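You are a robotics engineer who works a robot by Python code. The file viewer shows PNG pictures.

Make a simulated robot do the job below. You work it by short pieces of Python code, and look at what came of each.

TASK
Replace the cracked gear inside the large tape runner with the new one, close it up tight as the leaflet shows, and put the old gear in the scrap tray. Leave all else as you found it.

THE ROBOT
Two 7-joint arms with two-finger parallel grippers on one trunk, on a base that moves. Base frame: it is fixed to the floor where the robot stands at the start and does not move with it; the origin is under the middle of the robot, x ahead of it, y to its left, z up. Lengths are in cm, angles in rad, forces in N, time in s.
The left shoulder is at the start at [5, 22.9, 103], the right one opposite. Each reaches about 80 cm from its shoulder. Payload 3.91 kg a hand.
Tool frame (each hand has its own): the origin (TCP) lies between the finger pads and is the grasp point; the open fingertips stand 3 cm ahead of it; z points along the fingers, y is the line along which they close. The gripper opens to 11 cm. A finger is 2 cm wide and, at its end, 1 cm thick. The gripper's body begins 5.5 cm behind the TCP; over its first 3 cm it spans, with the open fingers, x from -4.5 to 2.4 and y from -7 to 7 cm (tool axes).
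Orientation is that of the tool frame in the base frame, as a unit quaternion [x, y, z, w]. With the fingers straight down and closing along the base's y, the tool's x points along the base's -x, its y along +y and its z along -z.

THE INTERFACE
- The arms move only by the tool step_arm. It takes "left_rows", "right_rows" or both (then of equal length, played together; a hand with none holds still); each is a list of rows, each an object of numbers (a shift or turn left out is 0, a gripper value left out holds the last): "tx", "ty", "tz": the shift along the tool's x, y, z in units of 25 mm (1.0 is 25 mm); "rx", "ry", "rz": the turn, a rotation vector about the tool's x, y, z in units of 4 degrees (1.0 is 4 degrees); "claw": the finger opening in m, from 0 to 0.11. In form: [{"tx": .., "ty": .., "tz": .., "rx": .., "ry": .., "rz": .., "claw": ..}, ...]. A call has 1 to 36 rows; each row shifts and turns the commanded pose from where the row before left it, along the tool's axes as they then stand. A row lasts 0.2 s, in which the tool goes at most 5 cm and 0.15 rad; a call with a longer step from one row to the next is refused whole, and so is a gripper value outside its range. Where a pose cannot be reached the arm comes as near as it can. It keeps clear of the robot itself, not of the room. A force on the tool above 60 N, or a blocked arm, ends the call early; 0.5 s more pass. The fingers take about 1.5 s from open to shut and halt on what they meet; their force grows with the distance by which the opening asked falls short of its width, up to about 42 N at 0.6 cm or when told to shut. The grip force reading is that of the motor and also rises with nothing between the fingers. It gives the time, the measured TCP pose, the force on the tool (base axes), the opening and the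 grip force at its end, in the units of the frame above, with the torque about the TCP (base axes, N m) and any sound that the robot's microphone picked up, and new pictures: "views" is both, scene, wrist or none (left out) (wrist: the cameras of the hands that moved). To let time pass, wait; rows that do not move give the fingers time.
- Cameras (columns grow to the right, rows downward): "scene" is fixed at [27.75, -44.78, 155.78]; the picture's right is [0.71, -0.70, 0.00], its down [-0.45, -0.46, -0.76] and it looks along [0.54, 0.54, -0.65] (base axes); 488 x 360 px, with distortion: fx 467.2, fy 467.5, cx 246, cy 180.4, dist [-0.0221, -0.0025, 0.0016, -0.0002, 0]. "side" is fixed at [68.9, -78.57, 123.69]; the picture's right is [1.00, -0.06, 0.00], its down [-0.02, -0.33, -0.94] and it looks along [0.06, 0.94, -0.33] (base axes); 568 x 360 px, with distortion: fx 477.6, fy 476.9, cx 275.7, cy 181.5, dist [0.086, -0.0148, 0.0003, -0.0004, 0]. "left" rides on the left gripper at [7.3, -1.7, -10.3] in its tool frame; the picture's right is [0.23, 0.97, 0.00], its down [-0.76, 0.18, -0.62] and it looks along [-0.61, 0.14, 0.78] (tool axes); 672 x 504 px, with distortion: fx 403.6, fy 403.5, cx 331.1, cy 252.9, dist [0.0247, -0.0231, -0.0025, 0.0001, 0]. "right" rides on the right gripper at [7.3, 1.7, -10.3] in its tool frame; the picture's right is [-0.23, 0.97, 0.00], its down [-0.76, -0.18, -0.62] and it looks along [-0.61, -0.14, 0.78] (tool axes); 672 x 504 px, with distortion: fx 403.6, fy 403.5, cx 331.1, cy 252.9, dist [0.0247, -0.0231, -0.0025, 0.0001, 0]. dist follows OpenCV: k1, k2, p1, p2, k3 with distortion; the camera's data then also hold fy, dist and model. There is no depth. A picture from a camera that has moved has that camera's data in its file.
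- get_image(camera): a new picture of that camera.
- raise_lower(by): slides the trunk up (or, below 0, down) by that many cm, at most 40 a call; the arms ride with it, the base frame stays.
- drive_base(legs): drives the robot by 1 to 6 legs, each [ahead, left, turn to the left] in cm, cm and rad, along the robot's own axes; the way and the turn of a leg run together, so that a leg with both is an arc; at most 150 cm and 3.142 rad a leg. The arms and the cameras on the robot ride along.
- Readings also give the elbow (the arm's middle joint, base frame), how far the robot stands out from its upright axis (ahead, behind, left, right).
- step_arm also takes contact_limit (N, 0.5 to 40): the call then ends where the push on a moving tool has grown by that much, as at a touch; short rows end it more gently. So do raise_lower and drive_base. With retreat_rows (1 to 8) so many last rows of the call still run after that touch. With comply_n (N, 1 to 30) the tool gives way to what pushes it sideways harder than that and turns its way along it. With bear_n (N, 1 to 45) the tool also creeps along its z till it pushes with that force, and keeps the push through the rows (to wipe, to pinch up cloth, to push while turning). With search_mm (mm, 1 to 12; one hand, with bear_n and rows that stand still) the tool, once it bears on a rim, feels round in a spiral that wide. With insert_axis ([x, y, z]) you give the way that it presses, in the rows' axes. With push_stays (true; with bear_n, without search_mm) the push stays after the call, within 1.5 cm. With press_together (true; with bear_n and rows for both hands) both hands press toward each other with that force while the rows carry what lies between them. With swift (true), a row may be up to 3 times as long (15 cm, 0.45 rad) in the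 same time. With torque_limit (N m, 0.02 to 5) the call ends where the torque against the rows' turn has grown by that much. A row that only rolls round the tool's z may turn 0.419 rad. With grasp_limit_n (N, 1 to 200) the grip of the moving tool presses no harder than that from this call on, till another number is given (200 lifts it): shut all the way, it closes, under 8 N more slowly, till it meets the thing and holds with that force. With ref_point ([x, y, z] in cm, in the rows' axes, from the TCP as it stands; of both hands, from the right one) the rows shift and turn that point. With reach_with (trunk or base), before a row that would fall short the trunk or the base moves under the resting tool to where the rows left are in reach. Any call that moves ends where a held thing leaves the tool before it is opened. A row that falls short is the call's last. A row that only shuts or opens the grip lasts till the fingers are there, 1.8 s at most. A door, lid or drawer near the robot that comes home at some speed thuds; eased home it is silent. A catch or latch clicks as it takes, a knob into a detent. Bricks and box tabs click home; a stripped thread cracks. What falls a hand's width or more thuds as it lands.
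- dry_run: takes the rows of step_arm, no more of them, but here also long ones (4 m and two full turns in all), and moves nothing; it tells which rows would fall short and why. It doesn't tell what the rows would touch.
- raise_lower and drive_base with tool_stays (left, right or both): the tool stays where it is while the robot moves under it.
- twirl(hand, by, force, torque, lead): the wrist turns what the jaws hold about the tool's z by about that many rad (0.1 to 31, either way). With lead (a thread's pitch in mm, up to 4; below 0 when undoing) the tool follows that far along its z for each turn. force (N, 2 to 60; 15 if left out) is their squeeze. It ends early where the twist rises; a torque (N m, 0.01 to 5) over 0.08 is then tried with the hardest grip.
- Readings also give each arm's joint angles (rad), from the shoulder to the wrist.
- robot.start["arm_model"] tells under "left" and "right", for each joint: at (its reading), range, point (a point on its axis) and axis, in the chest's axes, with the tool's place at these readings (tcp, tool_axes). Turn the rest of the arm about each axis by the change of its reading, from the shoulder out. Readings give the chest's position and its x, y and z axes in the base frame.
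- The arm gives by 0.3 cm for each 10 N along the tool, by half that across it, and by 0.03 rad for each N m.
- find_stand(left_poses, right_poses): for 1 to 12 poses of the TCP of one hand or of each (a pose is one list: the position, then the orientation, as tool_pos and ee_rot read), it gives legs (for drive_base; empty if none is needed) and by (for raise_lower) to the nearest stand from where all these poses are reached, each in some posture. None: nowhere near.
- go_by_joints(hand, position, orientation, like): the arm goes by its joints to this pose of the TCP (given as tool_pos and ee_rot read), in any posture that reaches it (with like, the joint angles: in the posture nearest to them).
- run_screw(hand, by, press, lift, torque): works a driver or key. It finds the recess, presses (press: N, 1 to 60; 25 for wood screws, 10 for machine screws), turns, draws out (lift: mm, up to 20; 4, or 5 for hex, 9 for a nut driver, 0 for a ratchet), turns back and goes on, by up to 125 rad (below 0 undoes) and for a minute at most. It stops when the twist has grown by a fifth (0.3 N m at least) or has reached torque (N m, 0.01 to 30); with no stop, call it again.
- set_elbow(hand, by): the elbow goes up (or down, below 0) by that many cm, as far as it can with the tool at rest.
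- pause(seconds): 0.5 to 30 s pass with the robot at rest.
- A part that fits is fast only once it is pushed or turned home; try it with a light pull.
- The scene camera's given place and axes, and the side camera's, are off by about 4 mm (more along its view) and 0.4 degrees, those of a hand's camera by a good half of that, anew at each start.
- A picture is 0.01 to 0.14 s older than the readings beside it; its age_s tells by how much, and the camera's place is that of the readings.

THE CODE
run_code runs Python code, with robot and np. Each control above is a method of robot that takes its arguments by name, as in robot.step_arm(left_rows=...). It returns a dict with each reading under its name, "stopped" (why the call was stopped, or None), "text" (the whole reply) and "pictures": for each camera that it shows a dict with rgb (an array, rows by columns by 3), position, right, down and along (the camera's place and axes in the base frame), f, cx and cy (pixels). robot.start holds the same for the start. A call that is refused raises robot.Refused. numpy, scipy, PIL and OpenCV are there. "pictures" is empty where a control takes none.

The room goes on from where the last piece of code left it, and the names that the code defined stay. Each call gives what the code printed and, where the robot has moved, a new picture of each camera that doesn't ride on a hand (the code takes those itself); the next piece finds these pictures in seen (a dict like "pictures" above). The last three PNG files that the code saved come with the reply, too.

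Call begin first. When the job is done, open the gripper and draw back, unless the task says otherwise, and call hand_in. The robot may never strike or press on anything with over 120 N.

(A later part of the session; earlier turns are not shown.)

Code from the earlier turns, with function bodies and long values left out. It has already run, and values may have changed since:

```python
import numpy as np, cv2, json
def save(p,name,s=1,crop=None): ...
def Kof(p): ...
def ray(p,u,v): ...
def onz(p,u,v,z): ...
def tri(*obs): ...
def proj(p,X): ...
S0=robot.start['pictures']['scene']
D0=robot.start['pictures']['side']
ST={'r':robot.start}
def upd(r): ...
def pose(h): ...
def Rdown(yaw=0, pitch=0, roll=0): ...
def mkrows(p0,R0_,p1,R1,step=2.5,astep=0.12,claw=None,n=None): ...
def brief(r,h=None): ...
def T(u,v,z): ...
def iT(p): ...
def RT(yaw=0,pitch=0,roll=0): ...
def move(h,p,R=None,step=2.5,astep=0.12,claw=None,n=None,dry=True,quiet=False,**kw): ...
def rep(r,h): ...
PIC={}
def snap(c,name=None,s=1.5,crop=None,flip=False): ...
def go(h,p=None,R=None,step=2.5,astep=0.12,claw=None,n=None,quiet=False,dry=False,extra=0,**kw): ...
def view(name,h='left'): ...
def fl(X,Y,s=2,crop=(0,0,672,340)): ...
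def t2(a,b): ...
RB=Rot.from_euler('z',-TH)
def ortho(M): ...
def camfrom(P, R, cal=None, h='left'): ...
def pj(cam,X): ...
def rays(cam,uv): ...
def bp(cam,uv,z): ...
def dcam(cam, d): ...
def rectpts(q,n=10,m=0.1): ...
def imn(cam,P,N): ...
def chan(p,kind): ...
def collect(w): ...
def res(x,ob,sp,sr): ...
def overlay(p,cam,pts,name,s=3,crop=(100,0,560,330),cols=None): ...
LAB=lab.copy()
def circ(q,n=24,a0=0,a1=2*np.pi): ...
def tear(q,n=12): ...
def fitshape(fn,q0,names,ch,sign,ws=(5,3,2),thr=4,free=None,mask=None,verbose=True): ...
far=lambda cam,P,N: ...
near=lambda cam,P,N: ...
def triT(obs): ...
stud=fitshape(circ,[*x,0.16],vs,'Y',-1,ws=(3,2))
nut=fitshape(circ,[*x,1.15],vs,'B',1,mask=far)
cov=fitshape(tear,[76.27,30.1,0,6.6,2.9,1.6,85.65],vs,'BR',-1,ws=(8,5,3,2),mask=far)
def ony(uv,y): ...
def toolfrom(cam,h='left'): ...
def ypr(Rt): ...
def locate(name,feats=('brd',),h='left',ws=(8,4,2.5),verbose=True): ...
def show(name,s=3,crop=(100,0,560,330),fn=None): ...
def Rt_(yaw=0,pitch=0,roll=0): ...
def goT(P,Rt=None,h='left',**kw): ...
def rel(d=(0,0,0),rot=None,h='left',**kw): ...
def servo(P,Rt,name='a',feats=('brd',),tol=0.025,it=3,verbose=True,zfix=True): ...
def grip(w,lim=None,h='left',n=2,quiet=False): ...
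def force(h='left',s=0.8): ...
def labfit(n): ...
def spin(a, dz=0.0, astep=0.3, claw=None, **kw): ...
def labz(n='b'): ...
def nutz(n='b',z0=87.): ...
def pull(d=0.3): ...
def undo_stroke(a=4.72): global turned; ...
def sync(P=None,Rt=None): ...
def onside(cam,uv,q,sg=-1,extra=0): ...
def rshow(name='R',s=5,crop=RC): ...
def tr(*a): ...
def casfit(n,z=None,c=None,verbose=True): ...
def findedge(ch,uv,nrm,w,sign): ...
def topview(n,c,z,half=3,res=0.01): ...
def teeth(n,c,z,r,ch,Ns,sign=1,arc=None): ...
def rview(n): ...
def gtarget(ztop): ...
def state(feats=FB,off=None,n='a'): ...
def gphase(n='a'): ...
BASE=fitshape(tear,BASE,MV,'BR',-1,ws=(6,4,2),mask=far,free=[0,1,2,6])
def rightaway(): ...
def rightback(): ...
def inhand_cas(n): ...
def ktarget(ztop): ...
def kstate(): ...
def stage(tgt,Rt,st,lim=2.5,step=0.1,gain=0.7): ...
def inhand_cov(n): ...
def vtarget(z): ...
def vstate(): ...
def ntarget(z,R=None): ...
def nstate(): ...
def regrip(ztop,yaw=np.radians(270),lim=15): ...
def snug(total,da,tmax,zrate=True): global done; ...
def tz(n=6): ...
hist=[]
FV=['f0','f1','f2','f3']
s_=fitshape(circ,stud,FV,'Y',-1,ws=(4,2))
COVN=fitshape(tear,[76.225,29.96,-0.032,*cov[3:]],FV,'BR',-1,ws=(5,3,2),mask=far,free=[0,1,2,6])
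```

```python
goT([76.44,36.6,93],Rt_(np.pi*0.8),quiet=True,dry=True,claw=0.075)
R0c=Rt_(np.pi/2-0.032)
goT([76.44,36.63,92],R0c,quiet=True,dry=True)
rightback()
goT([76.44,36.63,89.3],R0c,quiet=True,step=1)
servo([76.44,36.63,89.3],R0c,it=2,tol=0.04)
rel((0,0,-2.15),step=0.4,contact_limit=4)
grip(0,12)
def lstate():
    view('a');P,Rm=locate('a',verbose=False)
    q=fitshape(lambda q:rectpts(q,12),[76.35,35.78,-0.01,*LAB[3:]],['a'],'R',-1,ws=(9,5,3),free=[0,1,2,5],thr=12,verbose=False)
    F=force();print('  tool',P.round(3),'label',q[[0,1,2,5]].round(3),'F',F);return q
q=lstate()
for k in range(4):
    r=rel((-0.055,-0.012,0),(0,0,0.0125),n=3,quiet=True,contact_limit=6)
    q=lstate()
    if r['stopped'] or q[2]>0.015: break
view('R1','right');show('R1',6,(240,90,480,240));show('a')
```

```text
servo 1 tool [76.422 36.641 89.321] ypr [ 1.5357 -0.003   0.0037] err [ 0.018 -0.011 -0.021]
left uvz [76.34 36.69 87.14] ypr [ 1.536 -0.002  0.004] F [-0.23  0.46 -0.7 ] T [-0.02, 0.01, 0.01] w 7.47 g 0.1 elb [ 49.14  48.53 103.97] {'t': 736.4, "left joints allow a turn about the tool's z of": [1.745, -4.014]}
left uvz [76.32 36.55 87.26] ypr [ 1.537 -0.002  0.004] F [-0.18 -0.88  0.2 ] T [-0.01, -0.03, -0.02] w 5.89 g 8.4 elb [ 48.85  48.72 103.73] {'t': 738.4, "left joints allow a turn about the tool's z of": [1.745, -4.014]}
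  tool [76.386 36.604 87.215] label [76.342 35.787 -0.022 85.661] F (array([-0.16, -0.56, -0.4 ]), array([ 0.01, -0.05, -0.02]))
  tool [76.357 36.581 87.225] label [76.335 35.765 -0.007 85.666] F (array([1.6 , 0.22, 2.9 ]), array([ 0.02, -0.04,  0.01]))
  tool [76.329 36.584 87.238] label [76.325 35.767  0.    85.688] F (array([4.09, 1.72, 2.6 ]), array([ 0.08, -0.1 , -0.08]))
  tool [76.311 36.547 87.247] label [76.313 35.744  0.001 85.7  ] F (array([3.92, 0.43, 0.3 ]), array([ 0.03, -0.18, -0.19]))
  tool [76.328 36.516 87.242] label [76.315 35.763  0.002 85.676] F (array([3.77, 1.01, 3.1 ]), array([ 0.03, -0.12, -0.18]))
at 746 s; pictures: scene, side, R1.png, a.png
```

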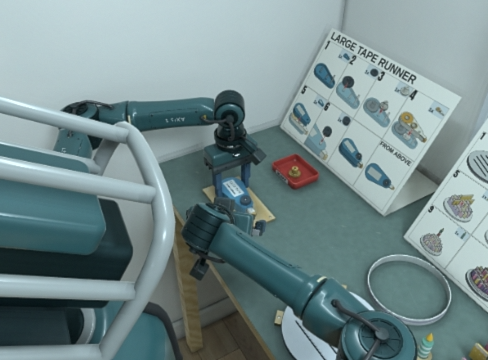

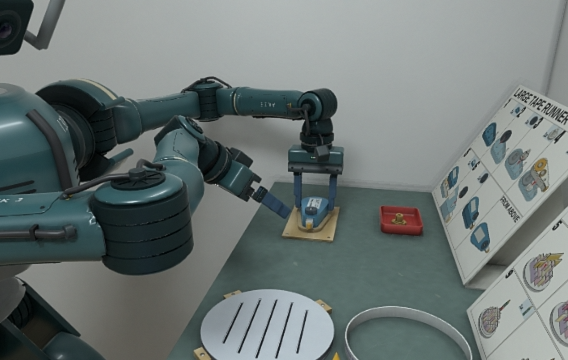

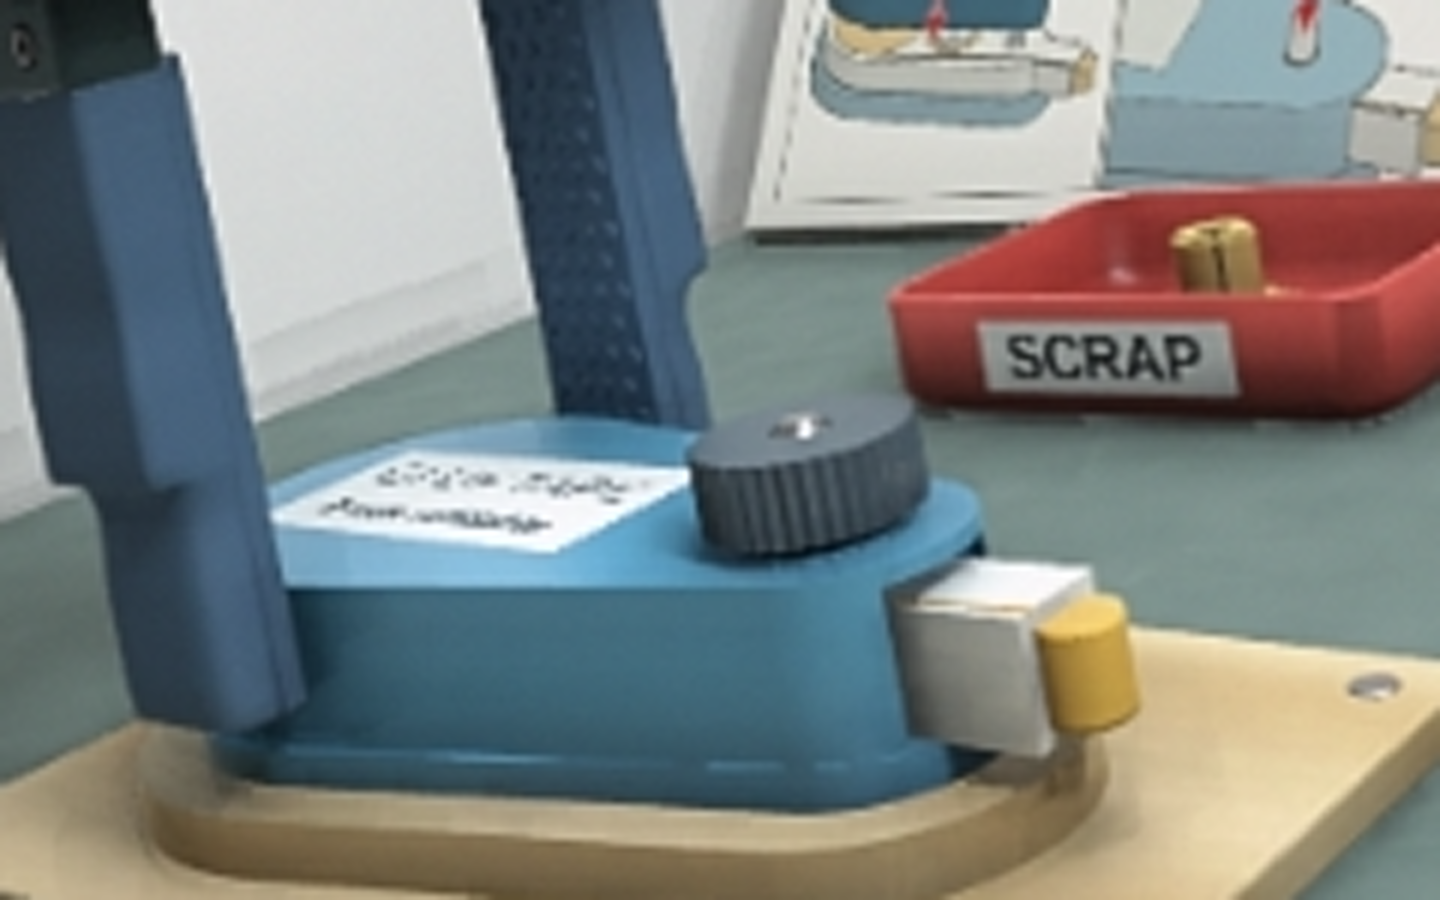

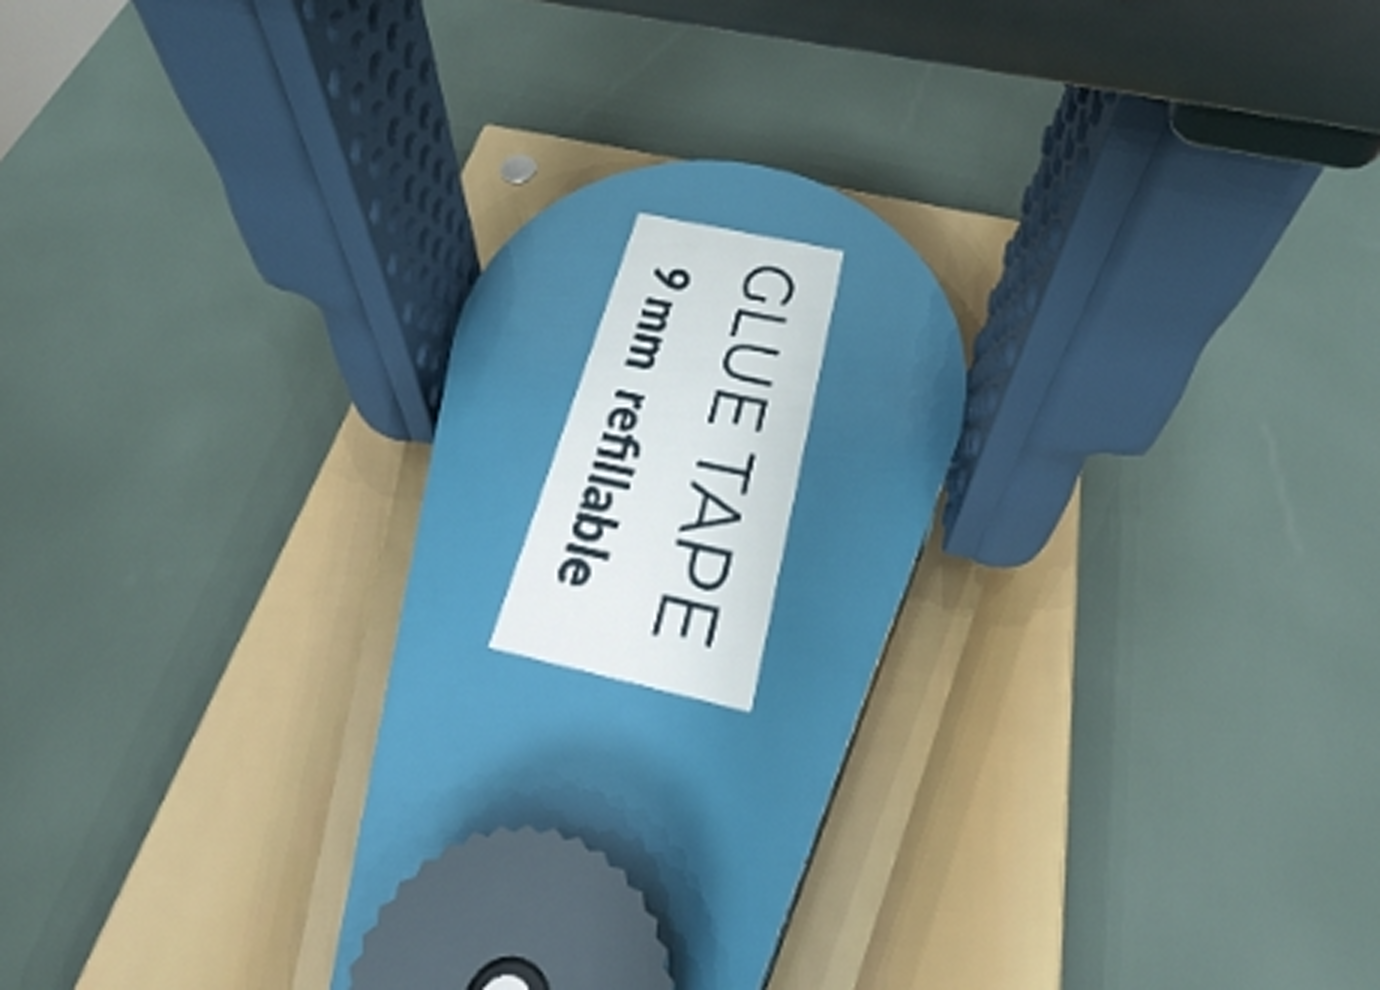

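```python
for k in range(4):
    r=upd(robot.pause(seconds=8));q=lstate()
    if q[2]>0.014: break
```

```text
tool [76.314 36.511 87.233] label [76.297 35.757  0.006 85.666] F (array([3.7 , 0.89, 1.9 ]), array([ 0.02, -0.09, -0.03]))
  tool [76.28  36.504 87.242] label [76.268 35.749  0.006 85.677] F (array([ 3.35, -0.14,  2.  ]), array([ 0.02, -0.08, -0.01]))
  tool [76.271 36.496 87.245] label [76.257 35.741  0.006 85.684] F (array([2.41, 1.06, 2.1 ]), array([ 0.01, -0.04, -0.03]))
  tool [76.262 36.491 87.241] label [76.247 35.735  0.006 85.684] F (array([2.76, 0.12, 0.9 ]), array([ 0.02, -0.03, -0.03]))
at 781 s; pictures: scene, side
```

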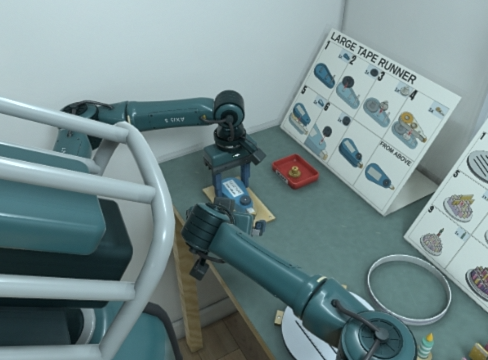

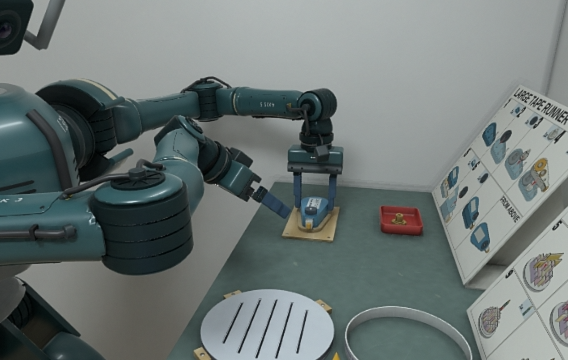

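```python
grip(0.075)
view('a');sync(*locate('a'))
rel((0,0,5.5),step=0.7,quiet=True)
view('R1','right');show('R1',6,(240,90,480,240))
rightaway()
goT([76.25,33,93],Rt_(np.pi/2),claw=0.11,quiet=True,dry=True);view('f0');locate('f0')
goT([76.25,33,93],Rt_(np.pi),quiet=True,dry=True);view('f1');locate('f1')
goT([79.5,34.5,92.5],Rt_(np.pi,0.3),quiet=True,dry=True);view('f4');locate('f4');show('f4',4,(170,0,520,230),'z2')
goT([76.25,33,93],Rt_(np.pi/2),quiet=True,dry=True)
goT([77,34,92.5],Rt_(0),quiet=True,dry=True);view('f2');locate('f2')
goT([75,33,93],Rt_(0,0.3),quiet=True,dry=True);view('f3');locate('f3');show('f3',4,(170,0,520,230),'z1')
FV=['f0','f1','f2','f3','f4']
fitshape(lambda q:rectpts(q,12),LAB,FV,'R',-1,ws=(7,3),free=[0,1,2,5],thr=12)
s_=fitshape(circ,stud,FV,'Y',-1,ws=(4,2))
fitshape(circ,[s_[0],s_[1],86.71,1.24],FV,'B',1,mask=far);
```

```text
left uvz [76.2  36.55 87.29] ypr [ 1.585 -0.002 -0.003] F [ 0.01 -0.82  0.5 ] T [0.02, 0.0, 0.01] w 7.5 g 0.0 elb [ 48.57  48.92 103.88] {'t': 782.1, "left joints allow a turn about the tool's z of": [1.92, -4.014]}
a tool [76.139 36.532 87.218] ypr [ 1.586  -0.0026 -0.0038] d [-0.064 -0.023 -0.072 -0.    -0.001  0.001] n [44] med 0.05
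f0 tool [76.315 32.99  93.038] ypr [1.5773 0.0015 0.0034] d [-0.066 -0.041  0.078  0.     0.002  0.001] n [72] med 0.04
f1 tool [76.259 33.053 93.036] ypr [-3.1412  0.0029  0.0047] d [-0.053 -0.042 -0.014 -0.002  0.001 -0.001] n [87] med 0.04
f4 tool [79.448 34.665 92.422] ypr [-3.1372  0.3017 -0.    ] d [-0.105 -0.013 -0.098  0.     0.004 -0.   ] n [61] med 0.04
f2 tool [77.045 34.05  92.476] ypr [-0.001  -0.005   0.0007] d [-0.073 -0.017 -0.054 -0.001  0.003  0.002] n [82] med 0.06
f3 tool [74.993 33.001 92.952] ypr [-0.0011  0.3009  0.0033] d [ 0.058 -0.056  0.082  0.    -0.004  0.001] n [61] med 0.05
[76.268 35.747  0.005  1.309  2.815 85.657] n 240 med 0.13
[76.306 30.107 86.852  0.197] n 120 med 0.26
[76.305 30.097 86.689  1.24 ] n 55 med 0.18
at 801 s; pictures: scene, side, R1.png, z2.png, z1.png
```

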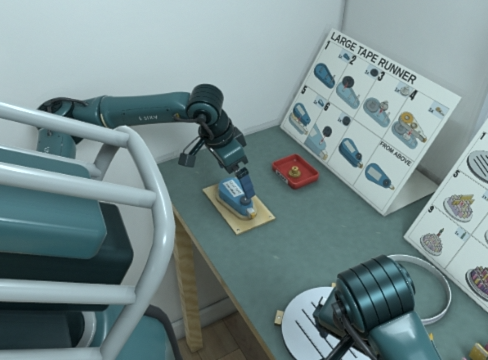

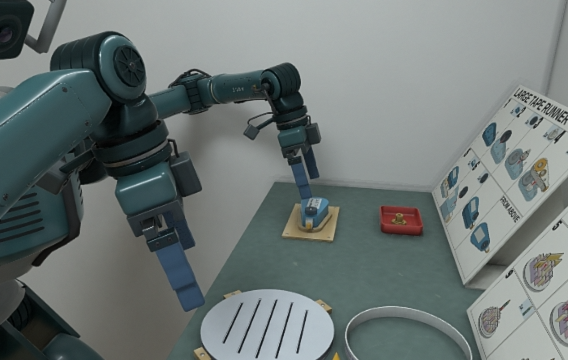

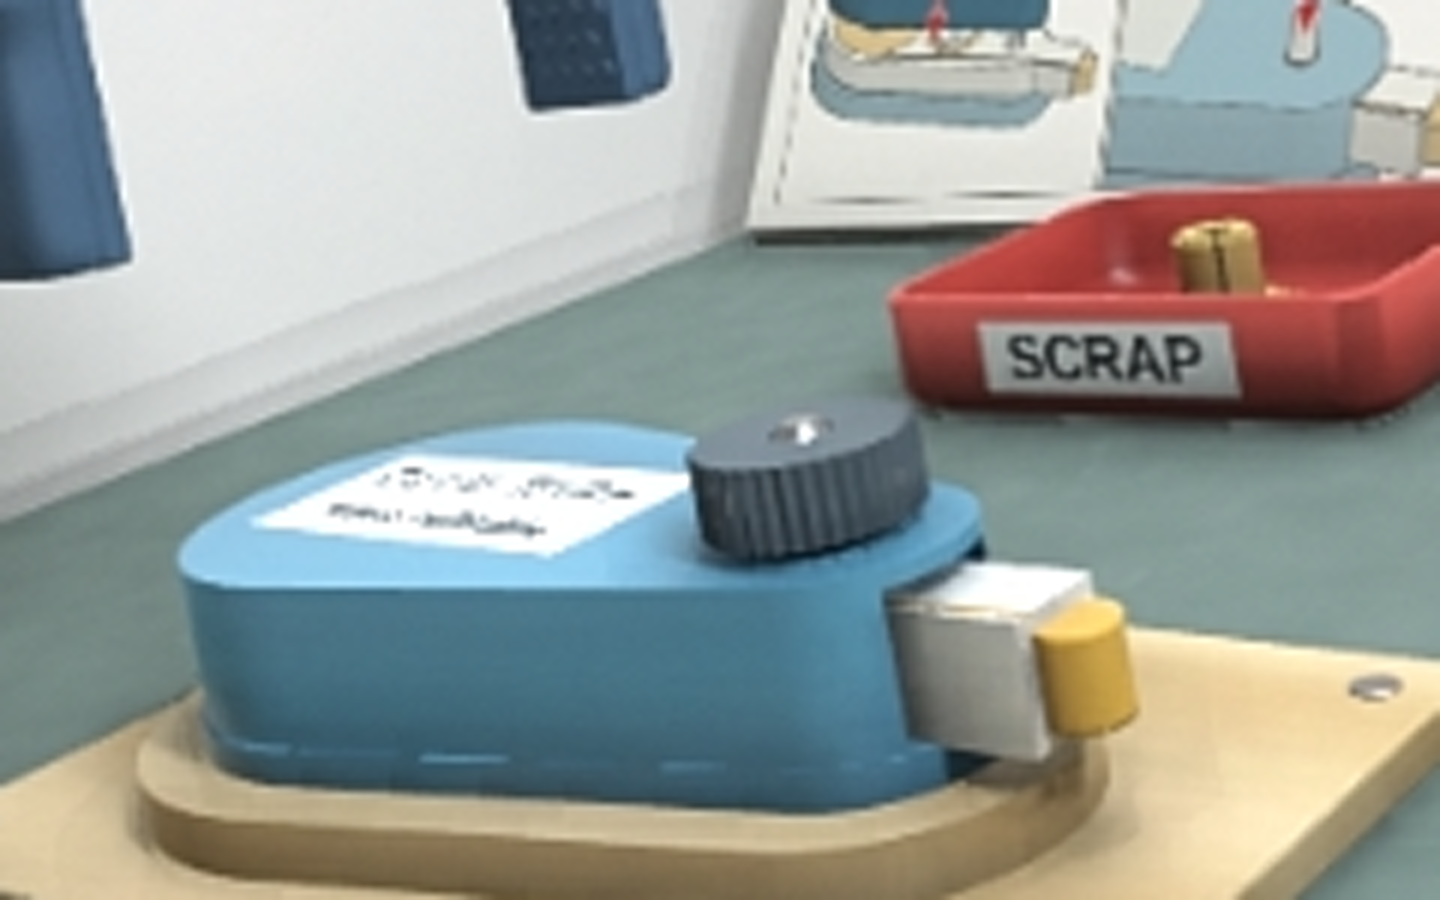

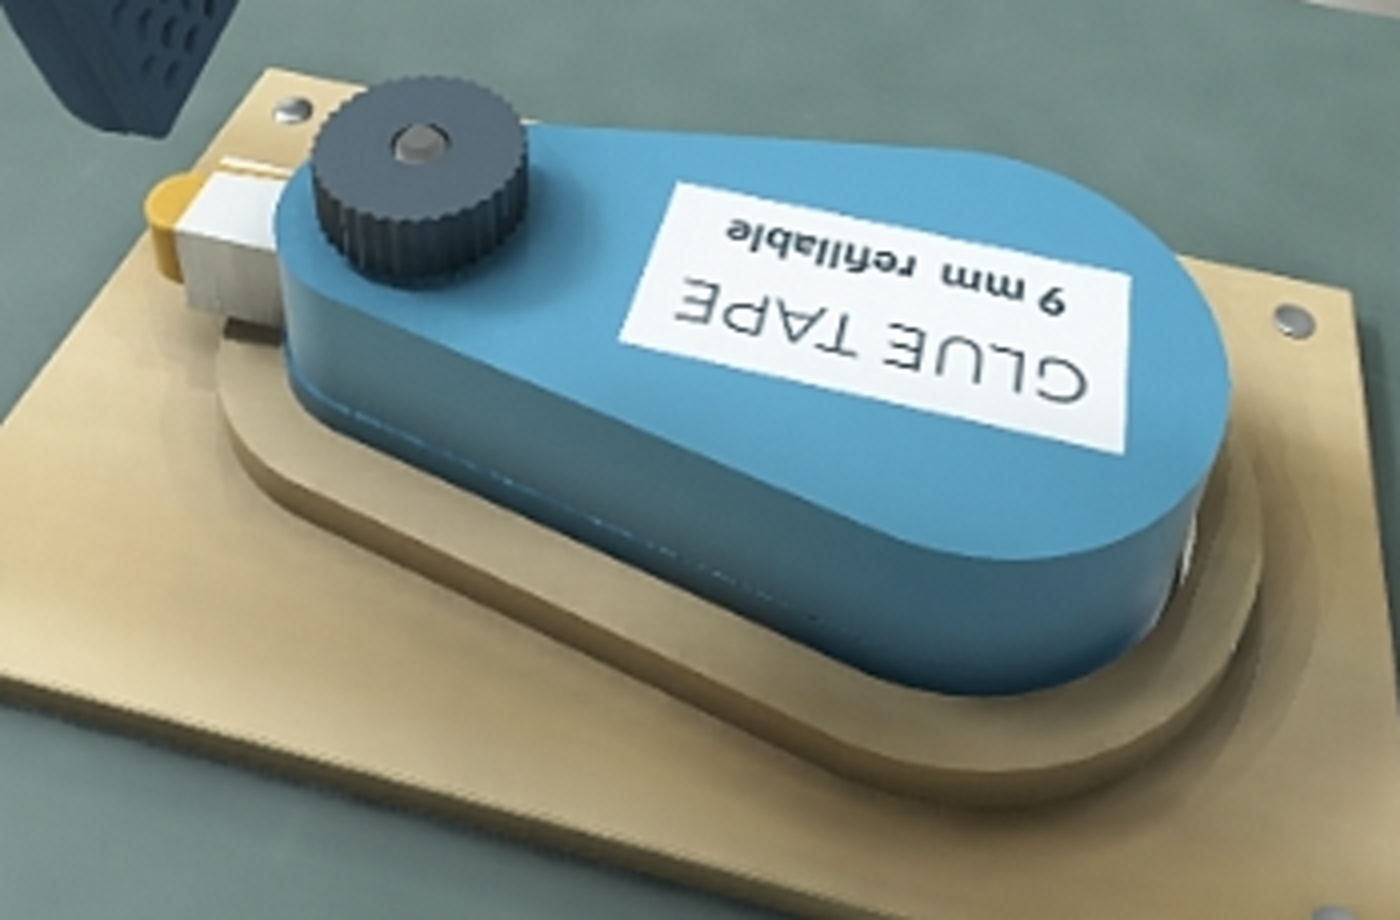

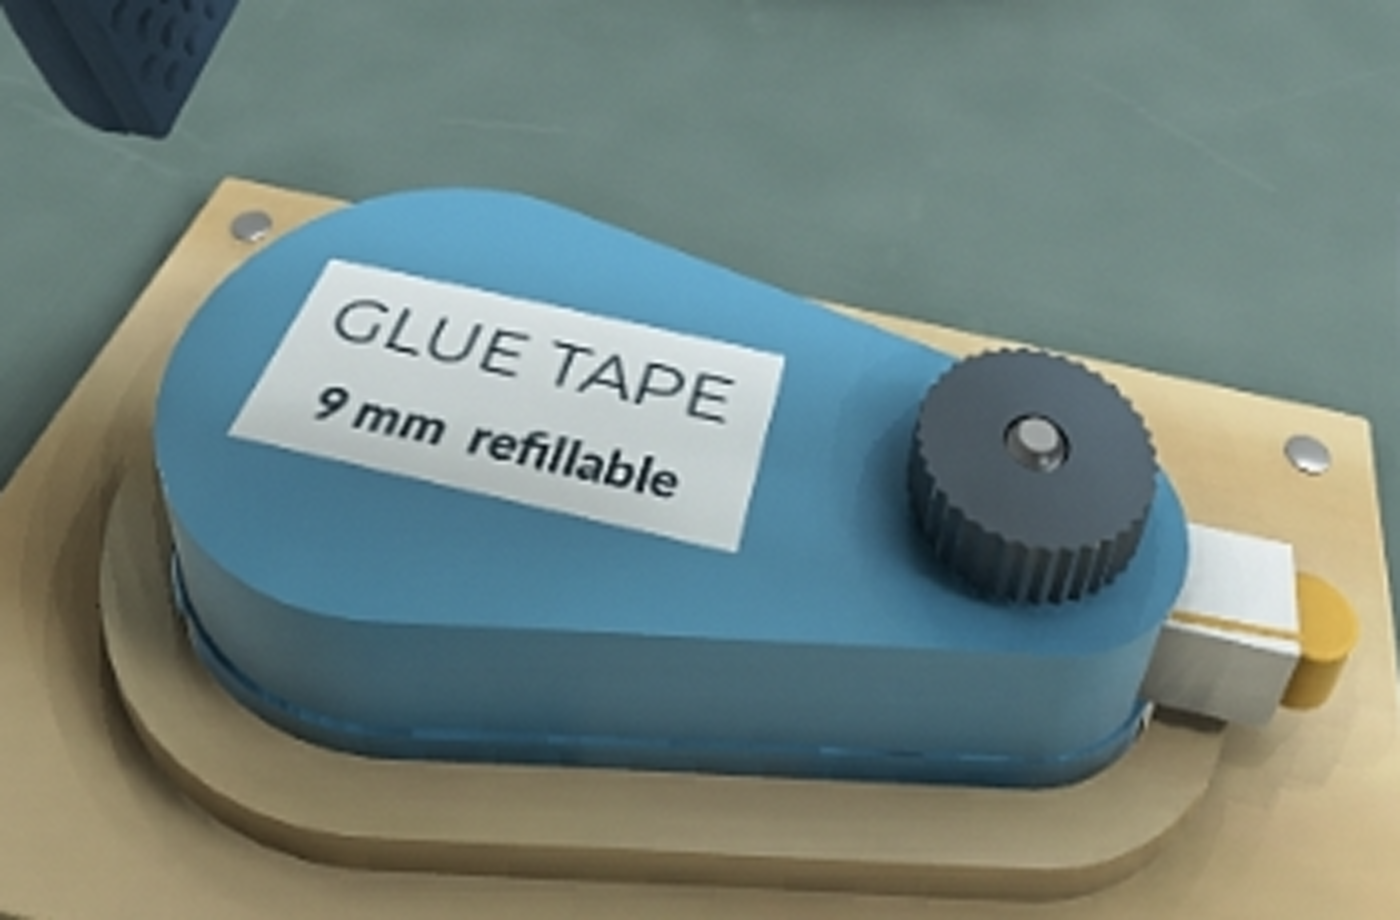

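```python
goT([74,30,100],Rt_(0),quiet=True,dry=True)
goT([68,24,109],Rt_(0),dry=True)
goT([70,-16,105],Rt_(0.1,0),h='right',dry=True)
s1=robot.get_image(camera='scene')['pictures']['scene'];d1=robot.get_image(camera='side')['pictures']['side']
save(np.hstack([S0['rgb'][:,150:],s1['rgb'][:,150:]]),'cmp1.png',2.2)
save(np.hstack([D0['rgb'][70:,170:],d1['rgb'][70:,170:]]),'cmp2.png',2)
print(ST['r']['text'])
```

```text
left uvz [ 68.27  23.99 109.17] ypr [-0.001 -0.004  0.003] F [-0.12 -0.34 -0.4 ] T [0.03, 0.01, 0.0] w 10.98 g 0.1 elb [ 49.87  44.68 116.21] {'t': 803.9, "left joints allow a turn about the tool's z of": [0.698, -5.411]}
right uvz [ 70.28 -15.99 105.17] ypr [ 0.094 -0.004 -0.002] F [ 0.79  0.52 -0.4 ] T [-0.04, -0.03, 0.01] w 11.0 g 0.1 elb [ 58.96 -42.16 114.83] {'t': 805.2, "right joints allow a turn about the tool's z of": [5.585, -1.047]}
t: 805.2
left_tool_pos: [72.11, 5.51, 109.17]
left_ee_rot: [0.132, 0.991, 0.001, -0.003]
left_force: [1.0, 0.3, -0.6]
left_torque: [0.02, 0.0, -0.05]
left_width: 10.98
left_grasp_force: 0.0
left_joint angles: [2.349, 0.962, -1.726, 1.798, -1.009, 1.939, -2.236]
left_elbow: [59.74, 30.35, 116.7]
right_tool_pos: [63.74, -33.65, 105.17]
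right_ee_rot: [0.084, 0.996, -0.001, -0.002]
right_force: [0.9, 0.3, -0.4]
right_torque: [-0.04, -0.03, 0.01]
right_width: 11.0
right_grasp_force: 0.1
right_joint angles: [2.03, 0.635, -1.457, 1.775, -1.112, 1.861, -2.009]
right_elbow: [46.03, -55.99, 114.83]
right joints allow a turn about the tool's z of: [5.585, -1.047]
trunk travel left (down, up): [-25.0, 25.3]
robot x, y, heading: [29.37, -10.63, -0.263]
stands out: [44.2, 29.5, 53.8, 45.9]
chest position: [29.03, -10.31, 103.06]
chest axes: [[0.9655, -0.2602, -0.0001], [0.2602, 0.9655, 0.0], [0.0001, 0.0, 1.0]]
at 805 s; pictures: scene, side, cmp1.png, cmp2.png
```

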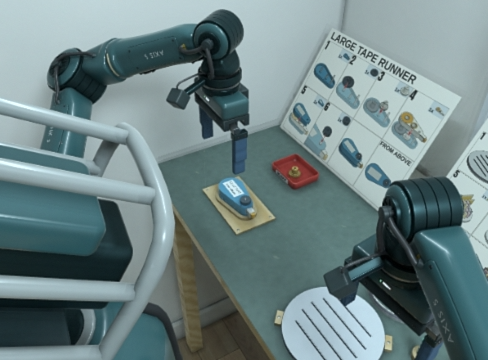

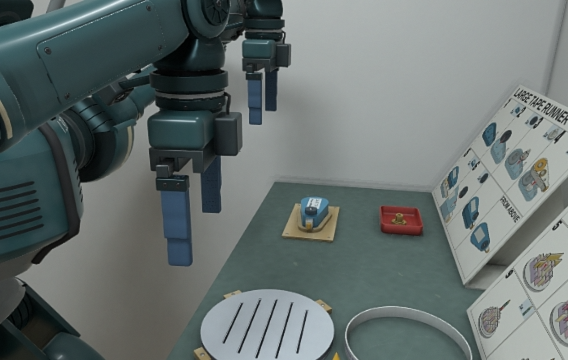

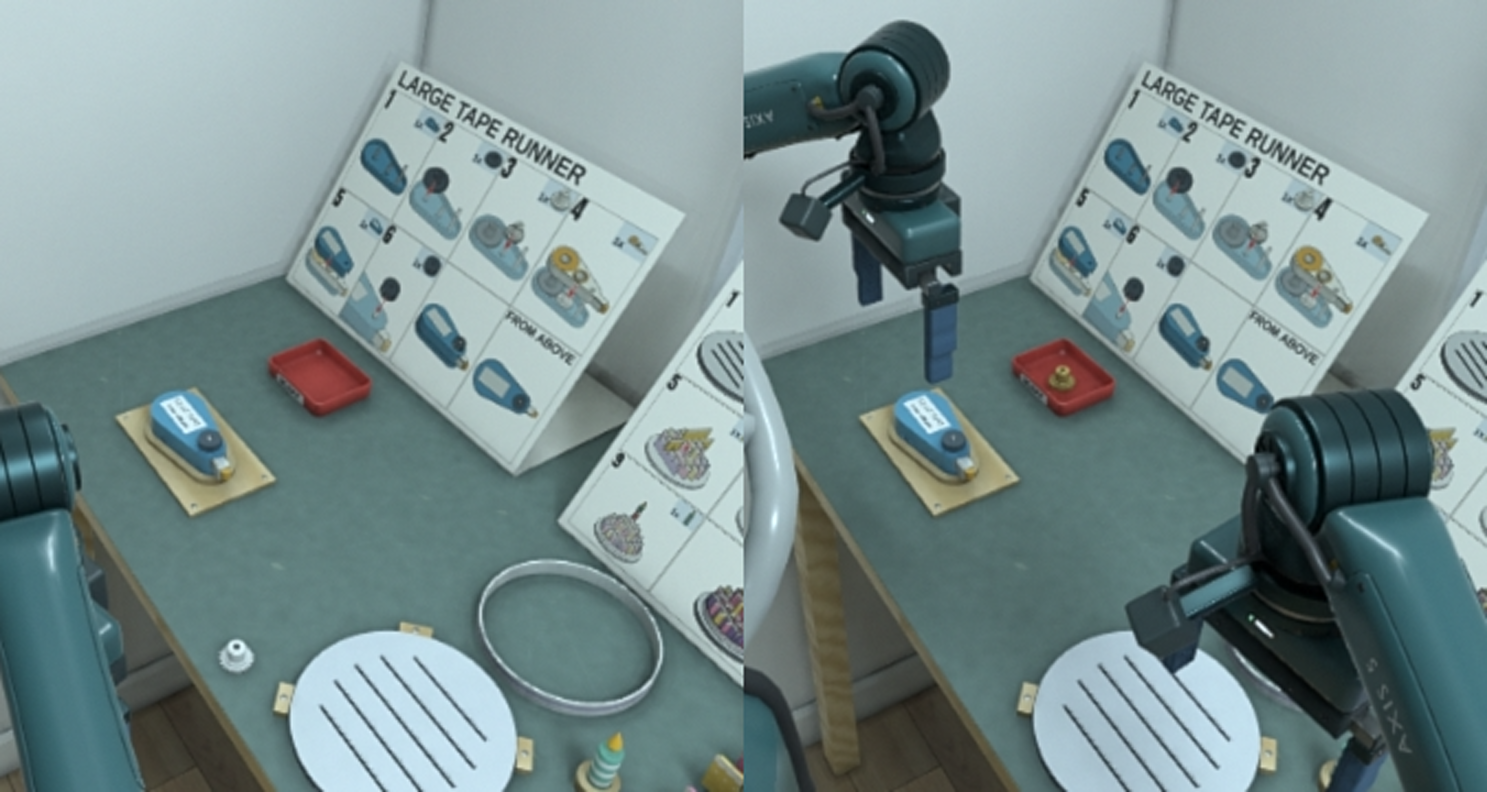

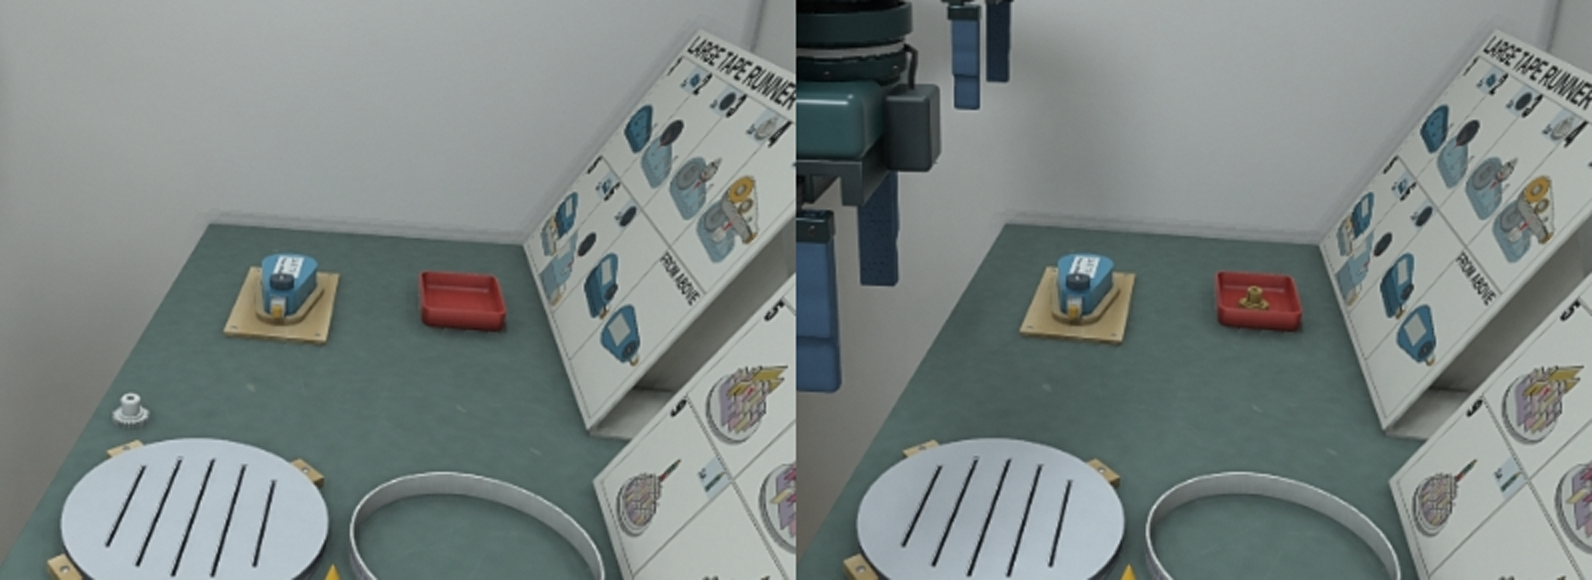

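Request:
hand_in()

```text
Handed in.
```

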